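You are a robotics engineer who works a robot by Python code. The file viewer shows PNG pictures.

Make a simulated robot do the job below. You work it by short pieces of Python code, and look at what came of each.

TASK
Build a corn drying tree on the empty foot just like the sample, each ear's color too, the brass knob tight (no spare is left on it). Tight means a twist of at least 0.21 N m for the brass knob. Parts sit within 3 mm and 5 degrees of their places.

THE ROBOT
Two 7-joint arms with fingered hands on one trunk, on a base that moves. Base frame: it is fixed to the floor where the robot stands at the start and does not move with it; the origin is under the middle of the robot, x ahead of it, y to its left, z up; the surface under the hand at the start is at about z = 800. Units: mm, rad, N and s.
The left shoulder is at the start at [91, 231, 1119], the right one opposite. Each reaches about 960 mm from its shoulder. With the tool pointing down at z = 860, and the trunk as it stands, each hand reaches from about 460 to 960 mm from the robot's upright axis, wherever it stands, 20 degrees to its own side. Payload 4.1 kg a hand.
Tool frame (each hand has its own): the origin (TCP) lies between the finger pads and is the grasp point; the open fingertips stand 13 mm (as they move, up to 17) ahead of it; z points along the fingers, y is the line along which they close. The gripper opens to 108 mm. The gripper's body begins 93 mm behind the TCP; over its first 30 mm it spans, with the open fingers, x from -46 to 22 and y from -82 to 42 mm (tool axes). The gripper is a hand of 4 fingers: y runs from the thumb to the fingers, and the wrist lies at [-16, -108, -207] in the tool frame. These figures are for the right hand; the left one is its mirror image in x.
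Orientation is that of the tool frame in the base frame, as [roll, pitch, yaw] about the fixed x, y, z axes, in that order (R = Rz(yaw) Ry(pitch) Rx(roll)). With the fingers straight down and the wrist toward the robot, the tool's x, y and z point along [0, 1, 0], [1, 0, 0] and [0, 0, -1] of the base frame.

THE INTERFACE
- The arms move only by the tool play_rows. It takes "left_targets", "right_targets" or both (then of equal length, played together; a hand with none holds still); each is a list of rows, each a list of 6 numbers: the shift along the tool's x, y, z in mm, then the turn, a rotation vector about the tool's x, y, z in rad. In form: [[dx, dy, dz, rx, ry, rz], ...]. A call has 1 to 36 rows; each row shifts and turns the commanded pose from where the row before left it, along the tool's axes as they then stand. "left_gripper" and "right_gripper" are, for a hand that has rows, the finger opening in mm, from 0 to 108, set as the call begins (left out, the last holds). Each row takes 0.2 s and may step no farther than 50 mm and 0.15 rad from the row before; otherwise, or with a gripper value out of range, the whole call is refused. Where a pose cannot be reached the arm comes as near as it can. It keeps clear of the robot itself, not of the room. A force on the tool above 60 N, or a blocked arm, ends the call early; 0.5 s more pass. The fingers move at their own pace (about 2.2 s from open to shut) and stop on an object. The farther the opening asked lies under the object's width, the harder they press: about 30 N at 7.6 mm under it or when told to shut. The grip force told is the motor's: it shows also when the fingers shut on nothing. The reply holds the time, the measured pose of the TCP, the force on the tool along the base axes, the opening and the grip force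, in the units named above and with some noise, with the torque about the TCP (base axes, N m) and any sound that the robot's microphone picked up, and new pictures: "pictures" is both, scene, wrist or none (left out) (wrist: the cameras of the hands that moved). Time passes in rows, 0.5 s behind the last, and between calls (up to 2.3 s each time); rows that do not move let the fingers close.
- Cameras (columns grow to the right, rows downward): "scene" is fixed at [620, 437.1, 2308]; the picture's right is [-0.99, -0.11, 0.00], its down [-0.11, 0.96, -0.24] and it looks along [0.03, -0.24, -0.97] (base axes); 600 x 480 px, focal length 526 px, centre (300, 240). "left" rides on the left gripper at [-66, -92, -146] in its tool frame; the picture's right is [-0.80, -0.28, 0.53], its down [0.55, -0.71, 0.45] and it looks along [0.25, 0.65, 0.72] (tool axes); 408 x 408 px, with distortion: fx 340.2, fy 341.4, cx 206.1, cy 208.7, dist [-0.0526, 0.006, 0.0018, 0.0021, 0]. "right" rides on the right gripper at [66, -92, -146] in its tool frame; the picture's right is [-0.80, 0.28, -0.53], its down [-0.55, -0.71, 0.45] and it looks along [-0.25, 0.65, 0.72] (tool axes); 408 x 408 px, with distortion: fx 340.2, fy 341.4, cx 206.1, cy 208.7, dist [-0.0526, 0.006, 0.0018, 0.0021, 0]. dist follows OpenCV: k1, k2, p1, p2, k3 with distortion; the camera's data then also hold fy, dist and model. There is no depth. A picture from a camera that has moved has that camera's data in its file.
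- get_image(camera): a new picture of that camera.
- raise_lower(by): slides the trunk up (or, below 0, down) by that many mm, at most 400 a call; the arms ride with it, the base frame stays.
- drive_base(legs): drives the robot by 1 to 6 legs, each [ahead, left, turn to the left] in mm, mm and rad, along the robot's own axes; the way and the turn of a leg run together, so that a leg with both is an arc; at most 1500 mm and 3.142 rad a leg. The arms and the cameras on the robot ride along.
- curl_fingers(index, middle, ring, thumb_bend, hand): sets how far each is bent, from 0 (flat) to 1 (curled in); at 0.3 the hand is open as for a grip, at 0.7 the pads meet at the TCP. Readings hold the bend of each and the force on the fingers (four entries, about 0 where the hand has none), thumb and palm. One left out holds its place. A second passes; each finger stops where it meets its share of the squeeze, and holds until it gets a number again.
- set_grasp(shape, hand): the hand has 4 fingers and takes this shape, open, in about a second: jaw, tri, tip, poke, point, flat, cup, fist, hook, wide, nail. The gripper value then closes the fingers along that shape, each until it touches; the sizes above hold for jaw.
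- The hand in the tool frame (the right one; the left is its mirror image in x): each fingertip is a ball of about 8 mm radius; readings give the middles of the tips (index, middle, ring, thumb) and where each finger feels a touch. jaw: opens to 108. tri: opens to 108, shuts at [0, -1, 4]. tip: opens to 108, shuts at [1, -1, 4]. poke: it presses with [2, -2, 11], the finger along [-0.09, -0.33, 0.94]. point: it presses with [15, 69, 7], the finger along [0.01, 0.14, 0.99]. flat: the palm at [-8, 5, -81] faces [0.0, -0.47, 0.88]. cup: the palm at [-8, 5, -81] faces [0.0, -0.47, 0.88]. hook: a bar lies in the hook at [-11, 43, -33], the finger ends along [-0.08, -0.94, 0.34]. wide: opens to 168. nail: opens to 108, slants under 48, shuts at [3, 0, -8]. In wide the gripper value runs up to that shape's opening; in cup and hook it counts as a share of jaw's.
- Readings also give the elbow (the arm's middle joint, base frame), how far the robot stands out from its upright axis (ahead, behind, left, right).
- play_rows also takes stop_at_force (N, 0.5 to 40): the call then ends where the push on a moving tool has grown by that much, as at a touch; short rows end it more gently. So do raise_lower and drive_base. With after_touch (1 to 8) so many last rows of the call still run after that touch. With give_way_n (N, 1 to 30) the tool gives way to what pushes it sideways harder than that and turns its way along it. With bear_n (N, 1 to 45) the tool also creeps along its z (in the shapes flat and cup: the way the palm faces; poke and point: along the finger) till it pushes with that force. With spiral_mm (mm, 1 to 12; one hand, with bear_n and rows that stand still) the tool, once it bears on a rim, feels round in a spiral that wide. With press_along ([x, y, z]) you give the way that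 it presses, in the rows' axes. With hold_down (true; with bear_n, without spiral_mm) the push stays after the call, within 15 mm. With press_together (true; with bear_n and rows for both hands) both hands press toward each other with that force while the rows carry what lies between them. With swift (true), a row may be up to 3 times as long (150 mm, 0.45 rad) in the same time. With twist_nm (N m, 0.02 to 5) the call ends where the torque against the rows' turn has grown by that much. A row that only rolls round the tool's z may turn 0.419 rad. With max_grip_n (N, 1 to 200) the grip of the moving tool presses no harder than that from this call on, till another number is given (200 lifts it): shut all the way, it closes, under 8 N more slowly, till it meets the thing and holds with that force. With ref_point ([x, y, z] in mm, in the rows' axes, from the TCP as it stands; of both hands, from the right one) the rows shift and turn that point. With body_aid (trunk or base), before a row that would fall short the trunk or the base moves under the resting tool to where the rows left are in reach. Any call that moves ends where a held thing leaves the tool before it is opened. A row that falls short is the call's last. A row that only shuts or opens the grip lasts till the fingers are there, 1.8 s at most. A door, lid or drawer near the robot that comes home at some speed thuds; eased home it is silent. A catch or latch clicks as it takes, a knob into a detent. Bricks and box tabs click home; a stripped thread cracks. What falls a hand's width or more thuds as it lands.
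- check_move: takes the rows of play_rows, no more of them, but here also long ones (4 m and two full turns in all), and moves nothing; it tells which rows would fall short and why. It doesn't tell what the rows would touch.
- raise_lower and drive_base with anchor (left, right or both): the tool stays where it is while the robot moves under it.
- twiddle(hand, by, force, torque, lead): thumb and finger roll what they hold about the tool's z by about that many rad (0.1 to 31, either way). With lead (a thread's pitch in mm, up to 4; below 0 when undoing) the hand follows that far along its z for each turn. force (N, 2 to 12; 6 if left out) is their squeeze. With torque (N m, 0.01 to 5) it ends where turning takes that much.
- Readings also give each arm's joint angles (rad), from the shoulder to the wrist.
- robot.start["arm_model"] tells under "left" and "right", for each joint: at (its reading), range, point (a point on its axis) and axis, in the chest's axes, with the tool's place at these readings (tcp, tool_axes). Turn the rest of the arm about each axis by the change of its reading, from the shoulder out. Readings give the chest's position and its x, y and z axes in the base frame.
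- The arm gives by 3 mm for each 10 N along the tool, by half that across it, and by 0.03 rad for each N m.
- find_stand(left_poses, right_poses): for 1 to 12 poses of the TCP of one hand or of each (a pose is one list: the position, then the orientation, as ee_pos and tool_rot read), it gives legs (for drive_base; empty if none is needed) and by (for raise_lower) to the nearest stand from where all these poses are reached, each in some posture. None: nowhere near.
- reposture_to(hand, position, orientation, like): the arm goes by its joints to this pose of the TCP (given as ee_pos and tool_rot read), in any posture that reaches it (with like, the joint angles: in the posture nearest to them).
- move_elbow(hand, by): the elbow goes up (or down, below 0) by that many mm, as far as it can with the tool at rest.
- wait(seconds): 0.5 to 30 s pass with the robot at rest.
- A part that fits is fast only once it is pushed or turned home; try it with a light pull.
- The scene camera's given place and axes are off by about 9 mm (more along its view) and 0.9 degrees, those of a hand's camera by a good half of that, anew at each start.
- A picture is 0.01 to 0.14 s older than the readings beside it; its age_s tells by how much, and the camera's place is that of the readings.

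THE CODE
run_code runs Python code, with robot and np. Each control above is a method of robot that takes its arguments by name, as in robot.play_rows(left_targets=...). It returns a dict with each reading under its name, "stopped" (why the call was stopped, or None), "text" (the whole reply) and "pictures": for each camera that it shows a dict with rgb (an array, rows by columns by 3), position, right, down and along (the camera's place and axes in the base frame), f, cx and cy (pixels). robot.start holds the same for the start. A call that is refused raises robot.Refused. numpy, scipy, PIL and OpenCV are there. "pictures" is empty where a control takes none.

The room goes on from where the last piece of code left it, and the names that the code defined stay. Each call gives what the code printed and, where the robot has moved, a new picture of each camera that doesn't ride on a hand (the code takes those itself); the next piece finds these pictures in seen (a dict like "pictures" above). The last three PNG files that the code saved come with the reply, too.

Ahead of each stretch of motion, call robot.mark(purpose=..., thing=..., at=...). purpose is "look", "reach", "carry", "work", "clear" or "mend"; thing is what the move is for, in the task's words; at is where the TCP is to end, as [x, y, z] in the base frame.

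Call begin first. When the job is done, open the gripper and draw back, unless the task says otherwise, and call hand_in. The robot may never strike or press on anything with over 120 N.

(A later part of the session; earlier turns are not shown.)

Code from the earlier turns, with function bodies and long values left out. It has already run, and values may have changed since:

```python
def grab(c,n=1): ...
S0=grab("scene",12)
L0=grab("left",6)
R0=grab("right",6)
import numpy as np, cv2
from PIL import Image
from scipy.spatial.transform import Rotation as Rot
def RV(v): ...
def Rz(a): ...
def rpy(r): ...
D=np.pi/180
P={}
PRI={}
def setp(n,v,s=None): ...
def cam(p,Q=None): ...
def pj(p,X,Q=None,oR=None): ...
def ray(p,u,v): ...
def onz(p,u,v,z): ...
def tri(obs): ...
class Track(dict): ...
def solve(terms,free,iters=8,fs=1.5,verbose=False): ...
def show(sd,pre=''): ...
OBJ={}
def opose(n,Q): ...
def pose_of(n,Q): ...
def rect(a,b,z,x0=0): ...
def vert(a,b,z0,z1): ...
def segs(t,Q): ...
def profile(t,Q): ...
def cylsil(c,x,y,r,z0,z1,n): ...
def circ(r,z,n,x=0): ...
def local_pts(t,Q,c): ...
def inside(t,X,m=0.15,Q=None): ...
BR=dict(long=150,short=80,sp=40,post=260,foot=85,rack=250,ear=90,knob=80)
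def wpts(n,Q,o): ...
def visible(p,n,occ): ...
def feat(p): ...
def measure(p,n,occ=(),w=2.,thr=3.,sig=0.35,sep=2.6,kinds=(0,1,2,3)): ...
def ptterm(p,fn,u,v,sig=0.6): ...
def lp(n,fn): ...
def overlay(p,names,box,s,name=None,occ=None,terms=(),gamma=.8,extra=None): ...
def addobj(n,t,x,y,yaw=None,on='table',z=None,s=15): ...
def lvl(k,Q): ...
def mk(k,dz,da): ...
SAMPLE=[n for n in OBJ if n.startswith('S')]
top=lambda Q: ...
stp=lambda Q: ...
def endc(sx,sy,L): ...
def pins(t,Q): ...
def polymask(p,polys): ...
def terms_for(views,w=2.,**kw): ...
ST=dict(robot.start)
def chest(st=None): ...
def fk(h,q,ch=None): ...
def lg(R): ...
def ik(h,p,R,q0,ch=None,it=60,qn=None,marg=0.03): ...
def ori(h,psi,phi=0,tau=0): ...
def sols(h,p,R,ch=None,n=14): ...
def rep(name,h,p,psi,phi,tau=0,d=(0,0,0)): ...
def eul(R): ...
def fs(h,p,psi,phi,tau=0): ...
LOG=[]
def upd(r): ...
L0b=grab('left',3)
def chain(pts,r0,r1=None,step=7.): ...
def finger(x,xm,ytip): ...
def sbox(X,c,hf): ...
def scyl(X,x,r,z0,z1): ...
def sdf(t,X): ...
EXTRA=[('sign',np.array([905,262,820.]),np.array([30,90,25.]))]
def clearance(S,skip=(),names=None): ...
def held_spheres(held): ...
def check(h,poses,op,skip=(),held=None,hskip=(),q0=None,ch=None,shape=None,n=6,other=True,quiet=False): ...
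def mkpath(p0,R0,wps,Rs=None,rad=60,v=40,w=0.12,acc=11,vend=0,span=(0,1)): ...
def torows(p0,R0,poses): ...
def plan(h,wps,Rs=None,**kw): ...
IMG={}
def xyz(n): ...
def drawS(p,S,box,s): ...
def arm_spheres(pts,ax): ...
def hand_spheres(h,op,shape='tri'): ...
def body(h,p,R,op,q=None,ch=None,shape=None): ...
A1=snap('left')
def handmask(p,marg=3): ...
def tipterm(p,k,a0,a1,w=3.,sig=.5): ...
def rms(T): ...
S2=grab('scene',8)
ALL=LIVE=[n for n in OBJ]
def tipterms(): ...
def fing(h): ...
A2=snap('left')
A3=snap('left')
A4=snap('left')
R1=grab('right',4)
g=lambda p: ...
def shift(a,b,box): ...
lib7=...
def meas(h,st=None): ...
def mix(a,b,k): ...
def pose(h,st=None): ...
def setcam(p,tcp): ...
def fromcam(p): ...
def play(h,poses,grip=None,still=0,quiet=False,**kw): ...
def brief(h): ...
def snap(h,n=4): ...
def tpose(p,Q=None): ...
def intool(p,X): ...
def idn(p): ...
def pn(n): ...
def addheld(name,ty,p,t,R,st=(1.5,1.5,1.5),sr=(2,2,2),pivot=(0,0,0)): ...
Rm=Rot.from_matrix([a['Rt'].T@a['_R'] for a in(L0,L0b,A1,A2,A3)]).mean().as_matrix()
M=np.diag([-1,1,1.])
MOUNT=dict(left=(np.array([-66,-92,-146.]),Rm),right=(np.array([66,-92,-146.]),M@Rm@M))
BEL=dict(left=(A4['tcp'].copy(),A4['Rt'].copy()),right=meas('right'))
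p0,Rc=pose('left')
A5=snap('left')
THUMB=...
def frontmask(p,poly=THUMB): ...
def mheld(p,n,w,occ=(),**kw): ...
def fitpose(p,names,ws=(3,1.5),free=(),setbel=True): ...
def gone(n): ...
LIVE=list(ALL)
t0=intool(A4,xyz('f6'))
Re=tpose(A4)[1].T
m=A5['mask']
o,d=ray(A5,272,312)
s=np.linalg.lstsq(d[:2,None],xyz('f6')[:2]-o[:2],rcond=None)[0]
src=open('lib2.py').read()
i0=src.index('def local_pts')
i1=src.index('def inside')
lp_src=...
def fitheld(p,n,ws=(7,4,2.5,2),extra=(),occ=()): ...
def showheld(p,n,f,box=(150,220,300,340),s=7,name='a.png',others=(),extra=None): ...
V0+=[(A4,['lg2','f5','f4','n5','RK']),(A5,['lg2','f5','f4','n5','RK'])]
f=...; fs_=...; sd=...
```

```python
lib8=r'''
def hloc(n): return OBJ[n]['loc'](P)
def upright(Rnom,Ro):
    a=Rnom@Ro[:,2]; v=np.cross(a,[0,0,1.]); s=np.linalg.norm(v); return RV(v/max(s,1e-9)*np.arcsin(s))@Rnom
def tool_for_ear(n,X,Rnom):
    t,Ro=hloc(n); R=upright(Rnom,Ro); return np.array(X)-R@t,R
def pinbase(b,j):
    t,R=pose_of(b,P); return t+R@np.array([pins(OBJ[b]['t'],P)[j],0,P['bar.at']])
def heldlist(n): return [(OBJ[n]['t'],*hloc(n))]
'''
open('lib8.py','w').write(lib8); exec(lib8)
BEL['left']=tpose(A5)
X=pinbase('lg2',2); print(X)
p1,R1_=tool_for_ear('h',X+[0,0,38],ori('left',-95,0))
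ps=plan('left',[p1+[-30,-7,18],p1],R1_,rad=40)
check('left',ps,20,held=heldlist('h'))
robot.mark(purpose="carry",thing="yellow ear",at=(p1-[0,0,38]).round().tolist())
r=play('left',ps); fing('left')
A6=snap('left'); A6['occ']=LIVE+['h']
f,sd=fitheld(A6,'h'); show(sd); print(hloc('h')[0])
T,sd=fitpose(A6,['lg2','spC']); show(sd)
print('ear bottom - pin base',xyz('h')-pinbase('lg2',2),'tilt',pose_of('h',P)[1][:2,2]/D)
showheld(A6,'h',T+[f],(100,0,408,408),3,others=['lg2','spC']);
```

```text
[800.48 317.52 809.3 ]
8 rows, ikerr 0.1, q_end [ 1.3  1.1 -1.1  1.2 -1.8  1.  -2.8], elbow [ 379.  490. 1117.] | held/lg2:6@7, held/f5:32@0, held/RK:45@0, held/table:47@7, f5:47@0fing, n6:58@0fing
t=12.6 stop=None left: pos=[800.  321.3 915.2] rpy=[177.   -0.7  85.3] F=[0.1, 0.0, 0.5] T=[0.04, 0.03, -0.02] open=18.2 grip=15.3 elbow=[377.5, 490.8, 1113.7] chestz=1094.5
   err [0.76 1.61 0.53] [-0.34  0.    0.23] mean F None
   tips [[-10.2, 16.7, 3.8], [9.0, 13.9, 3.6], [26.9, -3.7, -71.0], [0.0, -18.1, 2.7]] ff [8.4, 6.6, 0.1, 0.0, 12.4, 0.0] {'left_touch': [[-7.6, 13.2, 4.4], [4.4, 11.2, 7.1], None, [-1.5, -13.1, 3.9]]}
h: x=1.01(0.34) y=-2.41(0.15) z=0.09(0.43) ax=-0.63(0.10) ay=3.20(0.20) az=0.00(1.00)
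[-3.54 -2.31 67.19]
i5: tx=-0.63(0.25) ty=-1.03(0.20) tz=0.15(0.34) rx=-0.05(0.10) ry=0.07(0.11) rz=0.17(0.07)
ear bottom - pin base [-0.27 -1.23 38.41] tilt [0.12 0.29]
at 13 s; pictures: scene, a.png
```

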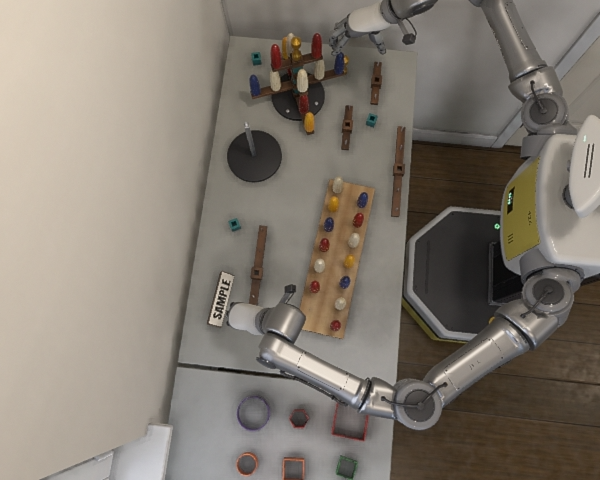

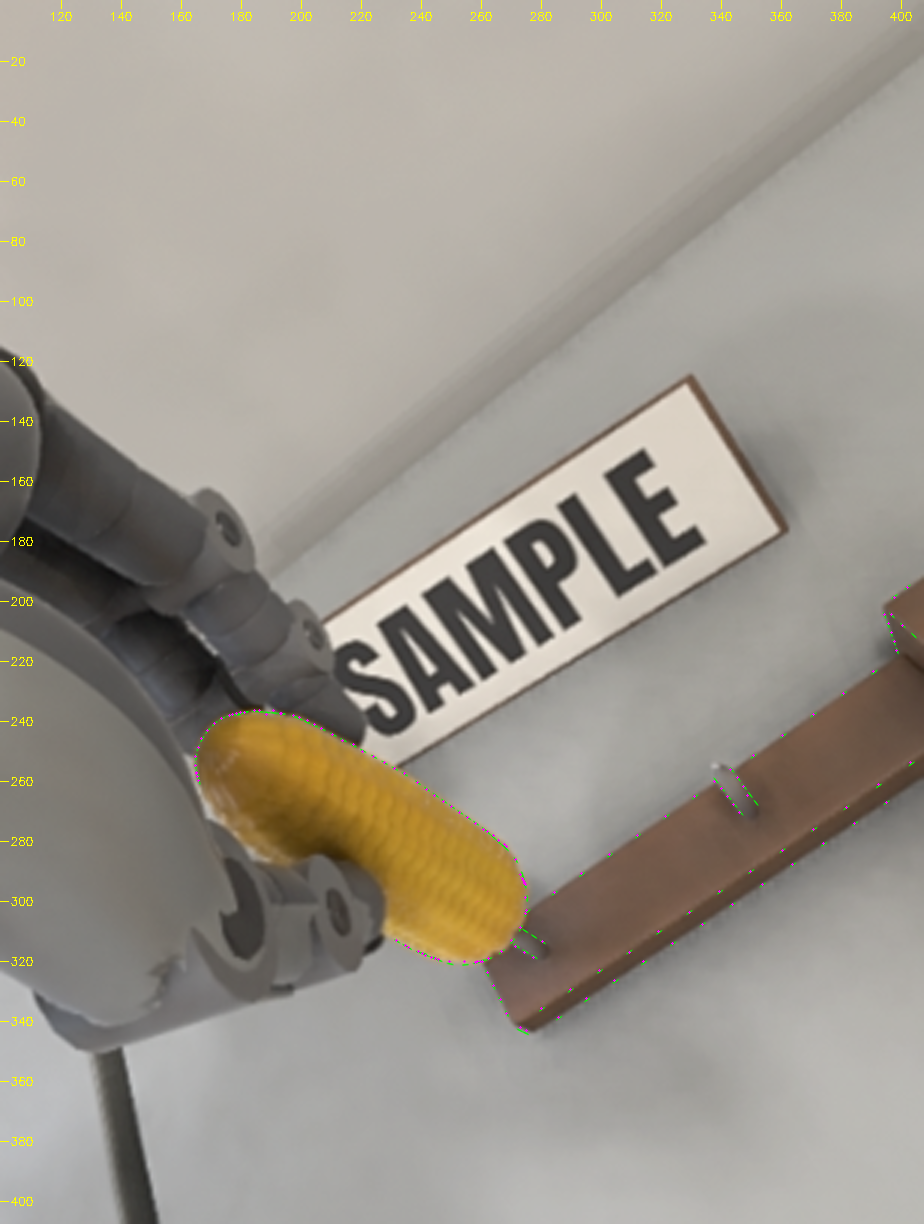

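```python
def descend(h,p1,R1,dz,lead=4,step=5.,force=3,over=1.5):
    """p1: tool place with the part seated; first line up on the way down, then straight down"""
    p0,_=pose(h); ps=[(np.r_[p1[:2],p0[2]-lead/2],R1),(np.r_[p1[:2],p0[2]-lead],R1)]
    z=p0[2]-lead; n=int(np.ceil((z-p1[2]+over)/step))
    ps+=[(np.r_[p1[:2],zz],R1) for zz in np.linspace(z,p1[2]-over,n+1)[1:]]
    r=play(h,ps,stop_at_force=force); print('   above seat by',meas(h)[0][2]-p1[2]); return r
p1,R1_=tool_for_ear('h',pinbase('lg2',2),pose('left')[1])
r=descend('left',p1,R1_,38); fing('left')
A7=snap('left'); A7['occ']=LIVE+['h']
f,sd=fitheld(A7,'h'); show(sd); print(hloc('h')[0])
T,sd=fitpose(A7,['lg2']); show(sd)
print('ear bottom - pin base',xyz('h')-pinbase('lg2',2),'tilt',pose_of('h',P)[1][:2,2]/D)
showheld(A7,'h',T+[f],(100,100,408,408),3,others=['lg2']);
```

```text
t=15.3 stop=stopped in row 10 (left hand): the force on the tool changed by as much as was asked; the commanded pose now lies on the row's line, as far along as the tool got left: pos=[799.8 323.2 877.6] rpy=[176.5  -1.2  85.3] F=[0.5, -0.3, 0.7] T=[0.0, 0.03, 0.02] open=18.4 grip=14.9 elbow=[376.9, 489.7, 1100.2] chestz=1094.5
   err [0.39 3.34 2.53] [ 0.06 -0.49 -0.04] mean F None
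    ["stopped in row 10 (left hand): the force on the tool changed by as much as was asked; the commanded pose now lies on the row's line, as far along as the tool got"]
   above seat by 1.0276477060407387
   tips [[-10.2, 16.7, 3.8], [10.9, 14.0, 3.8], [26.9, -3.7, -71.0], [0.0, -18.1, 2.7]] ff [8.7, 5.1, 0.1, 0.1, 12.6, 0.0] {'left_touch': [[-8.2, 13.2, 4.1], [6.2, 9.8, 6.4], None, [-0.6, -12.5, 4.0]]}
h: x=1.03(0.34) y=-2.31(0.15) z=0.19(0.43) ax=-0.22(0.10) ay=3.14(0.20) az=0.00(1.00)
[-2.99 -2.28 67.1 ]
i6: tx=-1.21(0.27) ty=0.65(0.27) tz=0.08(0.48) rx=-0.16(0.11) ry=0.08(0.11) rz=0.30(0.08)
ear bottom - pin base [-0.39  3.8   1.64] tilt [-0.45 -0.35]
at 15 s; pictures: scene, a.png
```

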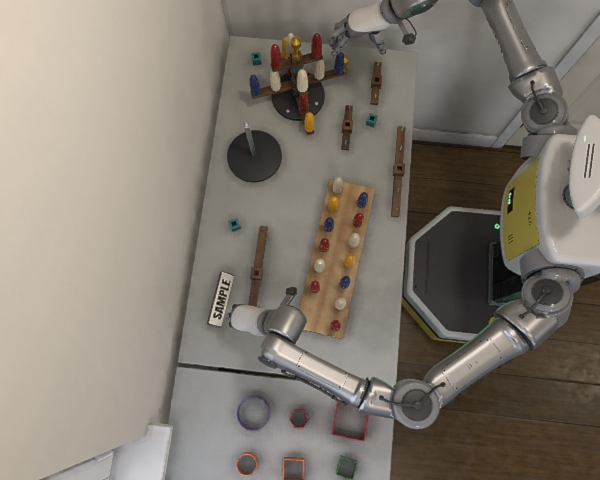

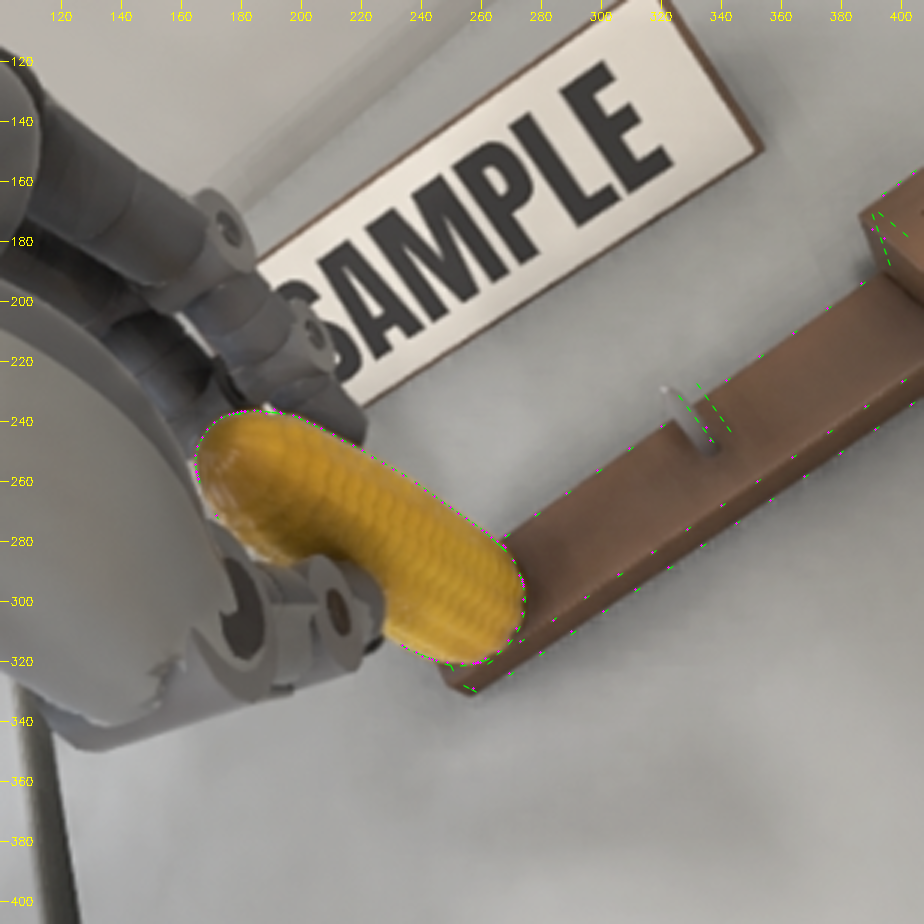

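```python
_segs=segs
def segs(t,Q):
    if t=='sign': return rect(Q['sign.a'],Q['sign.b'],Q['sign.h']),[20,8,20,8]
    return _segs(t,Q)
_inside=inside
def inside(t,X,m=.15,Q=None):
    if t=='sign': return np.zeros(X.shape[:-1],bool)
    return _inside(t,X,m)
BR['sign']=100
Xc,res=tri([(A1,236,127),(A2,214.5,97),(A5,234.5,122),(A6,362.5,176.5)]); print(Xc,res)
Xd,res=tri([(A1,211,93),(A2,186.5,58.5),(A6,329.5,124.5)]); print(Xd,res)
for k in idn(A7): P[k]=0
print('A7 corner predicted',pj(A7,Xc),'seen 354.5,149.5; A7 tcp',A7['tcp'],'A6',tpose(A6)[0],'target',p1, 'cam-derived',fromcam(A6)[0],fromcam(A7)[0])
print(onz(A7,354.5,149.5,Xc[2])-Xc)
print(onz(A6,350.5,270.5,809.3),onz(A7,336.5,249.5,809.3),pinbase('lg2',0))
for r_ in LOG[-3:]: print(r_['left_joint angles'],r_['chest position'],r_['chest axes'][2],r_['left_tool_rot'])
for r_ in LOG[-3:]: print(fk('left',r_['left_joint angles'],chest(r_))[0],r_['left_ee_pos'])
print(np.round(np.array(eul(R1_))/D,2))
```

```text
[865.32 198.45 799.86] [0.4, 0.4, 0.4, 0.5]
[897.27 194.89 840.76] [0.2, 0.3, 0.1]
A7 corner predicted [[356.52 147.38]] seen 354.5,149.5; A7 tcp [799.68 322.54 878.01] A6 [799.28 318.97 914.97] target [799.41 319.86 876.57] cam-derived [800.74 319.68 914.8 ] [799.45 321.31 878.78]
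[-0.44  2.18  0.  ]
[799.86 255.51 809.3 ] [801.12 258.63 809.3 ] [800.19 255.63 809.3 ]
[1.26, 1.34, -1.112, 1.808, -1.868, 1.075, -2.417] [4.5, -0.0, 1094.4] [0.0039, -0.0002, 1.0] [-3.139, 0.0, 1.446]
[1.285, 1.065, -1.105, 1.159, -1.806, 0.956, -2.81] [5.6, -0.4, 1094.5] [0.0044, -0.0003, 1.0] [3.089, -0.013, 1.488]
[1.239, 1.051, -1.121, 1.164, -1.848, 0.895, -2.787] [5.4, -0.4, 1094.5] [0.0042, -0.0003, 1.0] [3.08, -0.021, 1.488]
[636.16 277.   923.73] [636.7, 277.7, 926.5]
[801.38 320.24 913.73] [800.0, 321.3, 915.2]
[801.86 322.34 877.22] [799.8, 323.2, 877.6]
[176.96  -1.11  85.29]
at 15 s; pictures: none, as the robot has not moved
```

```python
lib9=r'''
BIAS=dict(left=np.zeros(3),right=np.zeros(3))
def play(h,poses,grip=None,still=0,**kw):
    p0,R0=pose(h); m0=meas(h); rows=torows(p0,R0,poses)+[[0.]*6]*still
    for k in range(0,len(rows),36):
        a={h+'_targets':rows[k:k+36]}
        if grip is not None and k==0: a[h+'_gripper']=grip
        r=upd(robot.play_rows(**a,**kw))
        if r['stopped']: break
    tg=poses[-1] if poses else (p0,R0); m=meas(h); e=m[0]-tg[0]; ea=lg(m[1]@tg[1].T)/D; est=p0+(m[0]-m0[0])
    if 'bear_n' in kw or 'give_way_n' in kw: BEL[h]=(est,m[1]@m0[1].T@R0)
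    elif r['stopped']:
        pp=[(p0,R0)]+list(poses); best=None
        for a,b in zip(pp[:-1],pp[1:]):
            d=b[0]-a[0]; s=np.clip((est-a[0])@d/max(d@d,1e-9),0,1); c=mix(a,b,s); dd=np.linalg.norm(c[0]-est)+100*np.linalg.norm(lg(c[1]@(m[1]@m0[1].T@R0).T))
            if best is None or dd<best[0]: best=(dd,c)
        BEL[h]=best[1] if best and best[0]<5 else (est,m[1])
    elif np.linalg.norm(e)>5: BEL[h]=m; print('   !! far off target')
    else: BEL[h]=mix(tg,m,.3 if np.linalg.norm(tg[0]-p0)>100 else 0.)
    brief(h); print('   err',e,ea,'mean F',r.get(h+'_mean force'))
    ex=[l for l in r['text'].split('\n') if not any(l.startswith(s) for s in('left_','right_','time_s','trunk travel','robot x','stands out','chest ','stopped in','left joints allow','right joints allow'))]
    if ex: print('   ',ex)
    return r
def snap(h,n=4):
    p=grab(h,n); p['id']='i%d'%len(IMG); IMG[p['id']]=p
    if h!='scene':
        setcam(p,mix(BEL[h],fromcam(p),.25)); p['op']=ST[h+'_opening']; p['tips']=np.array(ST[h+'_fingertips']); p['shape']=ST[h+'_shape']
        for k in('tx','ty','tz'): setp(p['id']+'.'+k,0,.8)
        for k in('rx','ry','rz'): setp(p['id']+'.'+k,0,.2)
        handmask(p)
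    p['occ']=list(LIVE)
    return p
def hold(h,n=1): return [pose(h)]*n
def seat_ear(name,b,j,col):
    OBJ[name]=dict(t='ear',fn=lambda Q:(pose_of(b,Q)[0]+pose_of(b,Q)[1]@np.array([pins(OBJ[b]['t'],Q)[j],0,Q['bar.at']]),pose_of(b,Q)[1]),col=col); LIVE.append(name)
GC=dict(left=np.array([-1.5,.9,66.]),right=np.array([1.5,.9,66.]))
def earpose(h,n,psi,phi=0):
    R=ori(h,psi,phi); R0=ori(h,psi,0); g=GC[h]
    return xyz(n)+[0,0,g[2]-4]-R@np.array([g[0],g[1],4]),R
def inview(p,names):
    out=[]
    for n in names:
        uv=pj(p,xyz(n)+[0,0,15])[0]; o,R=cam(p); d=(xyz(n)-o)@R[:,2]
        if 40<d<650 and -90<uv[0]<500 and -90<uv[1]<500: out.append(n)
    return out
'''
open('lib9.py','w').write(lib9); exec(lib9)
_setp=setp
addobj('sign','sign',0,0,90); del OBJ['sign']; EXTRA[:]=[('sign',np.array([893,280,820.]),np.array([35,90,22.]))]
BEL['left']=(np.array([800.1,320.4,877.6]),R1_)
P['lg2.y']+=.9; P['lg2.x']+=.7
seat_ear('e02','lg2',2,'yellow')
pg,Rg=earpose('left','f1',-97)
p0,R0_=pose('left')
ps=hold('left',2)+plan('left',[p0+[0,0,75],pg+[0,0,78],pg],Rg,rad=[35,35],span=(.15,.85))
check('left',ps,47,skip=['f1','e02']); check('left',ps[6:-5],47,n=3)
robot.mark(purpose="clear",thing="yellow ear",at=(p0+[0,0,60]).round().tolist())
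robot.mark(purpose="reach",thing="yellow ear",at=pg.round().tolist())
r=play('left',ps,grip=47)
B1=snap('left'); names=inview(B1,LIVE); print(names)
T,sd=fitpose(B1,[n for n in names if n not in('knob','Sk')]); show(sd); print(intool(B1,xyz('f1')))
overlay(B1,names,(0,0,408,408),3,'a.png',terms=T);
S3=snap('scene'); overlay(S3,['lg2','e02'],(200,210,300,340),7,'b.png');
```

```text
19 rows, ikerr 0.0, q_end [ 1.5  0.6 -1.3  1.8 -2.2  1.4 -1.8], elbow [ 464.  333. 1125.] | f2:18@18fing, n1:28@18fing, n0:31@18fing, sign:34@0fing, lg2:38@0fing, f0:41@18fing
8 rows, ikerr 0.0, q_end [ 1.5  0.8 -1.2  1.7 -2.   1.4 -2. ], elbow [ 445.  381. 1165.] | f2:39@7fing, f3:43@5fing, f4:51@4fing
t=20.8 stop=None left: pos=[595.6 -26.2 878.8] rpy=[179.7  -0.2  83.1] F=[-0.3, -0.3, 0.1] T=[-0.02, -0.01, 0.0] open=47.3 grip=0.1 elbow=[460.9, 334.2, 1126.6] chestz=1093.9
   err [-0.97  2.21  0.83] [ 0.14 -0.28  0.08] mean F None
['lg2', 'spC', 'F', 'post', 'Se00', 'Se02', 'f0', 'f1', 'f2', 'f3', 'f4', 'f5', 'n0', 'n1', 'n2', 'RK', 'e02']
i7: tx=-0.36(0.05) ty=0.63(0.03) tz=0.18(0.10) rx=0.38(0.04) ry=-0.34(0.03) rz=-0.06(0.02)
[-3.49  1.38 66.5 ]
at 21 s; pictures: scene, a.png, b.png
```

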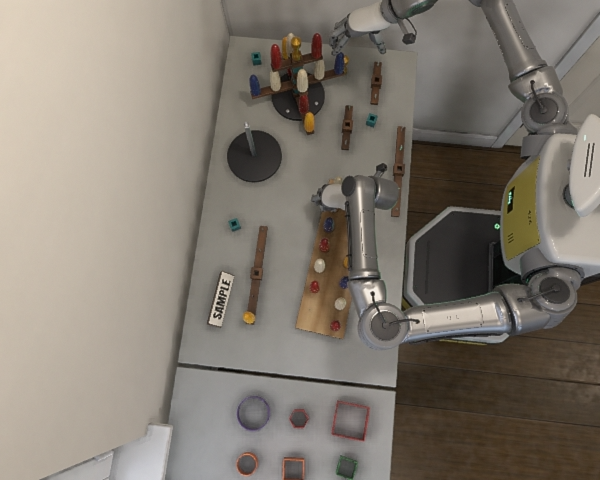

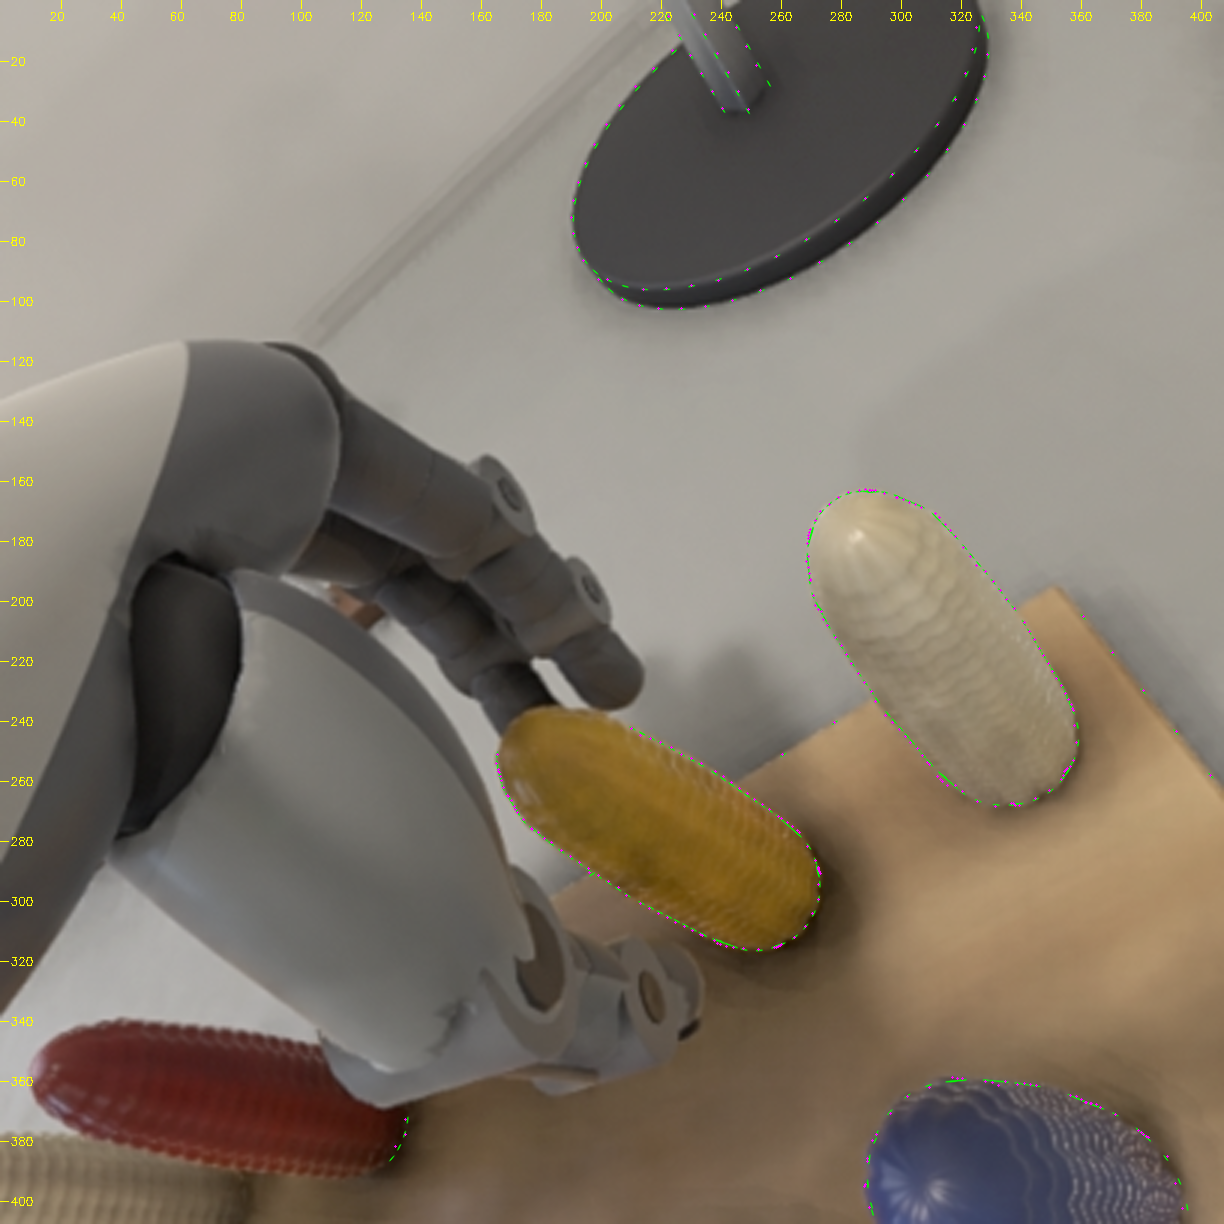

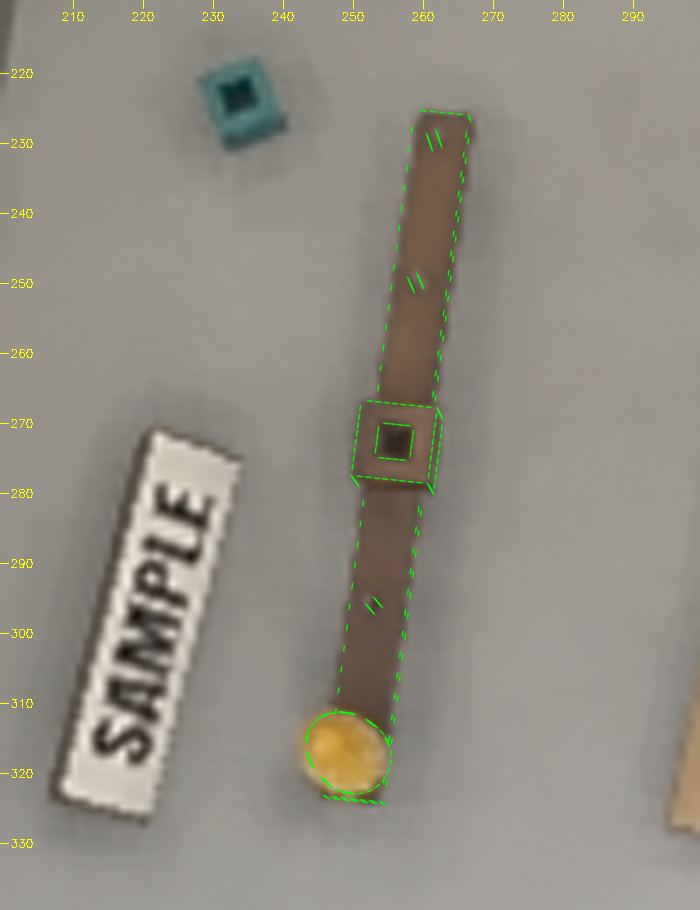

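```python
setp('F.z',0,6); setp('SF.z',0,6)
for k in range(1,4): setp('SF.d%d'%k,0,4)
def lvl(k,Q): return Q['tab.z']+Q['foot.t']+Q['SF.dz']+k*(Q['bar.hh']+Q['sp.h'])+(Q['SF.d%d'%k] if k else 0)
OBJ['post']['fn']=lambda Q:(np.array([Q['F.x'],Q['F.y'],Q['tab.z']+Q['F.z']]),Rz(Q['F.yaw']*D))
# keep the bar's first place for the old pictures
def retire(n,views):
    m=n+'_%d'%len(OBJ); OBJ[m]=dict(OBJ[n])
    for k in pn(n): P[m+k[len(n):]]=P[k]; PRI[m+k[len(n):]]=PRI[k]
    for p,names in views:
        if n in names: names[names.index(n)]=m
        if 'occ' in p and n in p['occ']: p['occ']=[m if x==n else x for x in p['occ']]
    return m
V0=[(p,list(n)) for p,n in V0]
m=retire('lg2',V0); P[m+'.y']-=.9; P[m+'.x']-=.7
for n in list(PRI):
    a,b=n.split('.',1)
    if (a[0]=='i' and a[1:].isdigit()) or a in('sleft','sright'): PRI[n]=(0,.9 if b[0]=='t' else .2)
V0+=[(B1,['F','post','f0','f1','n0','RK']),(S3,['lg2','e02','spC'])]
def ba(ws=(2,1.5),extra=lambda:[]):
    for w in ws:
        T=terms_for(V0,w)+tipterms()+[tipterm(A2,0,-20,130),tipterm(A2,3,-70,20),tipterm(B1,0,-20,90),tipterm(B1,3,-70,20)]+extra(); sd=solve(T,list(P),iters=3); print(w,rms(T))
    return T,sd
T,sd=ba((2.5,2,1.5))
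for pre in('left.','right.','scene','tab','i','s','F','SF','foot','post','bar','lg2','f1'): show(sd,pre)
print(intool(B1,xyz('f1')))
overlay(B1,['F','post'],(180,0,340,110),7,'a.png',terms=T,gamma=.6); overlay(R0,SAMPLE,(80,200,220,330),8,'b.png',terms=T,gamma=.6);
```

```text
2.5 0.475923731903074
2 0.4158688433983596
1.5 0.37570670115863286
left: tx=1.72(0.58) ty=1.25(0.58) tz=-2.90(0.84) rx=-0.20(0.08) ry=0.03(0.08) rz=0.21(0.08)
right: tx=-3.28(1.09) ty=-1.83(1.07) tz=3.65(1.12) rx=-0.05(0.17) ry=0.18(0.17) rz=-0.09(0.18)
scene: tx=-2.85(1.08) ty=-13.16(1.43) tz=-14.51(0.95) rx=-0.62(0.05) ry=-0.79(0.03) rz=0.78(0.03)
tab: z=799.14(0.73)
i0: tx=0.23(0.37) ty=-0.01(0.37) tz=0.05(0.38) rx=-0.08(0.08) ry=-0.00(0.08) rz=0.02(0.08)
i1: tx=-0.36(0.37) ty=0.17(0.37) tz=0.40(0.38) rx=-0.02(0.08) ry=0.02(0.08) rz=0.03(0.08)
i3: tx=0.29(0.37) ty=-0.71(0.37) tz=-0.42(0.38) rx=-0.06(0.08) ry=0.02(0.08) rz=0.02(0.08)
i4: tx=-0.25(0.37) ty=-0.35(0.37) tz=-0.33(0.39) rx=-0.03(0.09) ry=0.06(0.08) rz=0.03(0.08)
i7: tx=-0.48(0.39) ty=1.14(0.38) tz=-0.26(0.40) rx=0.21(0.09) ry=-0.19(0.09) rz=-0.11(0.09)
scene: tx=-2.85(1.08) ty=-13.16(1.43) tz=-14.51(0.95) rx=-0.62(0.05) ry=-0.79(0.03) rz=0.78(0.03)
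sp: hw=13.75(0.05) h=29.38(0.18)
sh1: x=497.44(0.65) y=-460.59(0.94) yaw=89.26(0.26)
sh2: x=576.19(0.59) y=-300.07(0.45) yaw=89.61(0.14)
spA: x=886.17(1.23) y=-507.04(0.78) yaw=13.75(3.91)
spB: x=502.54(0.60) y=-326.76(0.52) yaw=-15.90(0.92)
spC: x=883.09(0.69) y=48.98(0.39) yaw=27.98(0.49)
sleft: tx=0.30(0.38) ty=-0.31(0.38) tz=0.62(0.40) rx=0.04(0.08) ry=0.14(0.08) rz=-0.03(0.08)
sright: tx=0.25(0.86) ty=0.24(0.86) tz=-0.32(0.86) rx=-0.12(0.17) ry=-0.01(0.17) rz=-0.05(0.17)
F: x=853.39(0.66) y=-178.42(0.41) yaw=21.75(0.65) z=-0.92(0.36)
SF: x=739.89(0.64) y=-395.31(0.45) yaw=21.56(0.05) dz=7.79(0.40) z=-0.64(0.50) d1=1.88(0.27) d2=4.13(0.47) d3=5.43(0.66)
foot: r=84.26(0.09) t=10.74(0.17)
post: w=6.60(0.05) h=216.57(0.41) sr=3.41(0.23) sh=18.04(0.49)
bar: hw=15.90(0.04) hh=26.98(0.10) ho=7.24(0.06) aw=11.69(0.04) at=10.55(0.09) Ll=145.59(0.14) Ls=73.46(0.13) p1=67.90(0.06) p2=129.75(0.10) pr=2.14(0.05) ph=29.96(5.00) ps=57.86(0.07)
lg2: x=800.28(0.64) y=188.66(0.43) yaw=88.78(0.10)
lg2_49: x=799.86(0.64) y=187.44(0.39) yaw=89.64(0.05)
f1: x=597.02(0.56) y=-30.06(0.38)
[-3.83  1.46 65.8 ]
at 21 s; pictures: a.png, b.png
```

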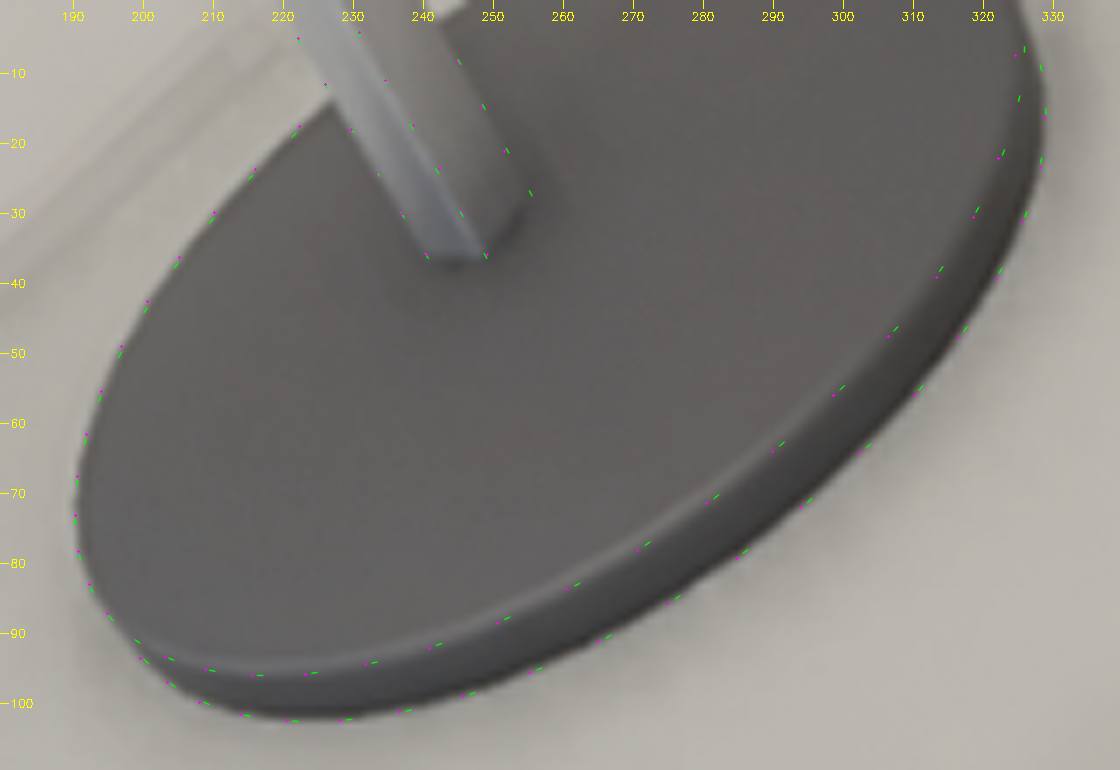

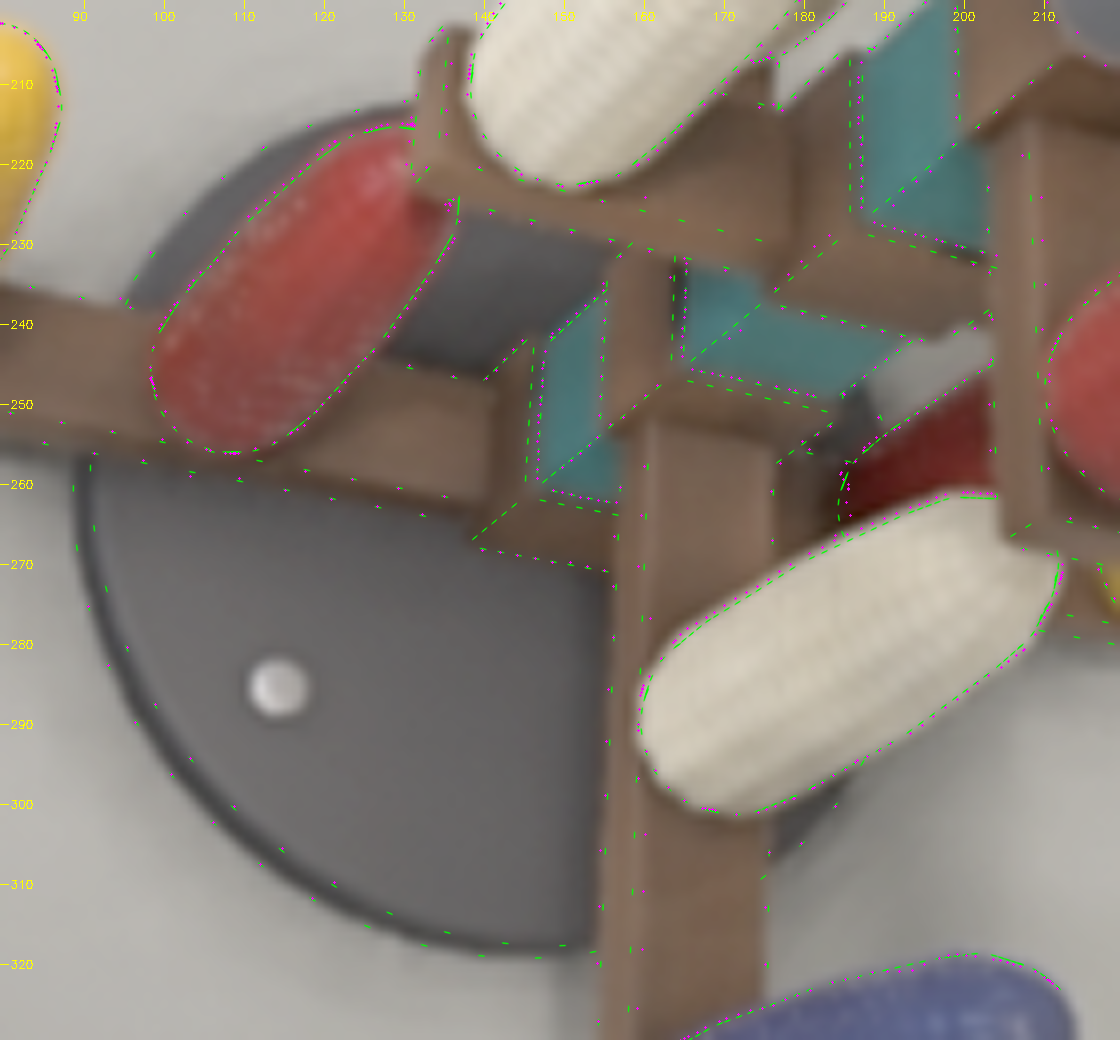

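```python
lib10=r'''
EX,EY,EZv=np.eye(3)
def _topo(t):
    """edges as (A,B,n1,n2,radius name,count); corners as functions of a size vector"""
    E=[]
    def box(a,b,z0,z1,r,nh,nv,bottom=(1,1),x0=None):
        for k in(1,-1):
            E.append(((a,-1,b,k,z1),(a,1,b,k,z1),EZv,k*EY,r,nh)); E.append(((a,k,b,-1,z1),(a,k,b,1,z1),EZv,k*EX,r,nh))
            if bottom[0]: E.append(((a,-1,b,k,z0),(a,1,b,k,z0),-EZv,k*EY,r,nh))
            if bottom[1]: E.append(((a,k,b,-1,z0),(a,k,b,1,z0),-EZv,k*EX,r,nh))
            for l in(1,-1): E.append(((a,k,b,l,z0),(a,k,b,l,z1),k*EX,l*EY,r,nv))
    def hole(z):
        a='bar.ho'
        for k in(1,-1): E.append(((a,-1,a,k,z),(a,1,a,k,z),EZv,-k*EY,'bev.hole',4)); E.append(((a,k,a,-1,z),(a,k,a,1,z),EZv,-k*EX,'bev.hole',4))
    if t in('long','short'):
        box('bar.hw','bar.hw',None,'bar.hh','bev.bar',8,6,(1,0)); hole('bar.hh'); L='bar.L'+t[0]; m=16 if t=='long' else 9
        for sx in(1,-1):
            for z,nz in((None,-EZv),('bar.at',EZv)):
                for k in(1,-1): E.append((('bar.hw',sx,'bar.aw',k,z),(L,sx,'bar.aw',k,z),nz,k*EY,'bev.bar',m))
                E.append(((L,sx,'bar.aw',-1,z),(L,sx,'bar.aw',1,z),nz,sx*EX,'bev.bar',6))
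            for k in(1,-1): E.append(((L,sx,'bar.aw',k,None),(L,sx,'bar.aw',k,'bar.at'),sx*EX,k*EY,'bev.bar',2))
    if t=='sp': box('sp.hw','sp.hw',None,'sp.h','bev.sp',7,7); hole('sp.h')
    if t=='post': box('post.w','post.w','foot.t','post.h','bev.post',4,40,(0,0))
    if t=='rack': box('rack.a','rack.b',None,'rack.h','bev.rack',24,1,(0,0))
    if not E: return None
    names=[None]+sorted({x for e in E for c in e[:2] for x in(c[0],c[2],c[4]) if x}|{e[4] for e in E}); ix={n:i for i,n in enumerate(names)}
    n=np.array([e[5] for e in E]); idx=np.repeat(np.arange(len(E)),n); k=np.concatenate([(np.arange(m)+1)/(m+1) for m in n])
    I=np.array([[[ix[c[0]],ix[c[2]],ix[c[4]]] for c in e[:2]] for e in E])[idx]; Sg=np.array([[[c[1],c[3],1] for c in e[:2]] for e in E])[idx]
    return names,I,Sg,k,np.array([e[2] for e in E])[idx],np.array([e[3] for e in E])[idx],np.array([ix[e[4]] for e in E])[idx]
TOPO={t:_topo(t) for t in('long','short','sp','post','rack','foot','ear','knob')}
def rounded(X,T,n1,n2,r,c):
    core=X-r[:,None]*(n1+n2); v=c-core; v1=(v*n1).sum(1); v2=(v*n2).sum(1); sil=v1*v2<0; hid=(v1<0)&(v2<0)
    nn=np.hypot(v1,v2)+1e-9; a=np.where(sil,np.abs(v2)/nn,.707); b=np.where(sil,np.abs(v1)/nn,.707)
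    return core+r[:,None]*(a[:,None]*n1+b[:,None]*n2),np.where(hid,-1,np.where(sil,0,4)),X
def segs(t,Q): return [],[]
_lp0=local_pts
def local_pts(t,Q,c,sharp=False):
    Ps=[];Ts=[];K=[];Xs=[]
    if TOPO[t] is not None:
        names,I,Sg,k,n1,n2,ri=TOPO[t]; v=np.array([0.]+[Q[n] for n in names[1:]]); s=v[I]*Sg; d=s[:,1]-s[:,0]; X=s[:,0]+d*k[:,None]; T=d/np.linalg.norm(d,axis=1)[:,None]
        a,b,x=rounded(X,T,n1,n2,v[ri],c); Ps.append(a);Ts.append(T);K.append(b);Xs.append(x)
    if t=='foot':
        for z,s in((0,-1),(Q['foot.t'],1)):
            X,T=circ(Q['foot.r'],z,60); n2=np.c_[X[:,:2]/Q['foot.r'],np.zeros(60)]; a,b,x=rounded(X,T,np.tile(s*EZv,(60,1)),n2,np.full(60,Q['bev.foot']),c); Ps.append(a);Ts.append(T);K.append(b);Xs.append(x)
    elif t not in('sp','rack'):
        a,b,k=_lp0(t,Q,c); Ps.append(a);Ts.append(b);K.append(k);Xs.append(a)
    return np.vstack(Xs if sharp else Ps),np.vstack(Ts),np.concatenate(K)
'''
src=open('lib2.py').read()
vs=src[src.index('def visible'):src.index('def feat')].replace("d=o-X; d/=","Xr=X; t_,R_=pose_of(n,P); X=local_pts(OBJ[n]['t'],P,R_.T@(o-t_),True)[0]@R_.T+t_\n    d=o-X; d/=").replace("return X,T,k,uv,ok","return Xr,T,k,uv,ok")
ms=src[src.index('def measure'):src.index('def ptterm')].replace("kinds=(0,1,2,3)","kinds=(0,1,2,3,4)").replace("sgm=sig*np.sqrt(1+(6/g[r,j][good])**2)","sgm=sig*np.sqrt(1+(6/g[r,j][good])**2)*np.where(k[i]==4,2.,1.)")
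exec(lp_src)
lib10=lib10+vs+ms; open('lib10.py','w').write(lib10); exec(lib10)
for k,v,s in[('bev.bar',1.2,1),('bev.sp',1.2,1),('bev.hole',.3,.7),('bev.post',1,.7),('bev.rack',1.5,1),('bev.foot',2.5,2),('foot.t',15,3),('bar.hh',28,.5),('sp.h',30,.5),('bar.at',12,1),('bar.aw',12,.5),('sp.hw',14,.5),('post.w',7,.3),('bar.ph',30,1),('SF.dz',0,2)]: setp(k,v,s)
for k in range(1,4): setp('SF.d%d'%k,0,.2)
setp('F.z',0,.1); setp('SF.z',0,.1)
T,sd=ba((2.5,2,1.5))
for pre in('left.','right.','scene','tab','F','SF','foot','post','bar','sp.','bev','rack','ear','lg2.','f1'): show(sd,pre)
print(intool(B1,xyz('f1')))
overlay(A2,['lg2_49'],(200,0,390,150),6,'a.png',terms=T,gamma=.7);
```

```text
2.5 0.5140166498886308
2 0.4089187744437734
1.5 0.3733709974369541
left: tx=1.78(0.59) ty=1.16(0.58) tz=-2.83(0.84) rx=-0.23(0.08) ry=0.02(0.08) rz=0.21(0.08)
right: tx=-3.36(1.09) ty=-1.97(1.07) tz=3.94(1.12) rx=-0.06(0.17) ry=0.17(0.17) rz=-0.09(0.18)
scene: tx=-2.03(1.06) ty=-13.30(1.44) tz=-13.76(0.95) rx=-0.63(0.05) ry=-0.83(0.03) rz=0.78(0.03)
tab: z=798.28(0.73)
F: x=853.12(0.65) y=-178.25(0.40) yaw=22.98(1.10) z=-0.05(0.10)
SF: x=739.83(0.64) y=-395.04(0.45) yaw=21.54(0.05) dz=7.59(0.35) z=-0.01(0.10) d1=0.04(0.12) d2=0.17(0.14) d3=-0.03(0.17)
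foot: r=84.20(0.15) t=11.12(0.41)
post: w=6.93(0.13) h=217.60(0.55) sr=3.18(0.23) sh=17.62(0.61)
bar: hw=16.12(0.07) hh=28.00(0.14) ho=7.27(0.11) aw=11.90(0.07) at=11.80(0.15) Ll=145.84(0.15) Ls=73.65(0.13) p1=67.86(0.06) p2=129.64(0.10) pr=2.11(0.06) ph=30.00(1.00) ps=57.80(0.07)
sp: hw=13.93(0.12) h=30.15(0.14)
bev: bar=1.48(0.22) sp=0.69(0.38) hole=0.36(0.33) post=1.44(0.47) rack=1.80(0.52) foot=0.40(0.59)
rack: a=69.59(0.17) b=228.85(0.18) h=14.50(0.27)
ear: h=92.56(0.19) r0=10.17(0.10) r1=12.75(0.06) r2=14.35(0.03) r3=14.87(0.03) r4=14.64(0.03) r5=14.45(0.03) r6=13.47(0.03) r7=12.32(0.03) r8=11.37(0.04) r9=9.02(0.05) r10=7.24(0.08) r11=0.50(1.50)
lg2: x=800.50(0.64) y=188.72(0.44) yaw=88.86(0.11)
f1: x=597.00(0.56) y=-30.08(0.37)
[-3.88  1.43 65.31]
at 21 s; pictures: a.png
```

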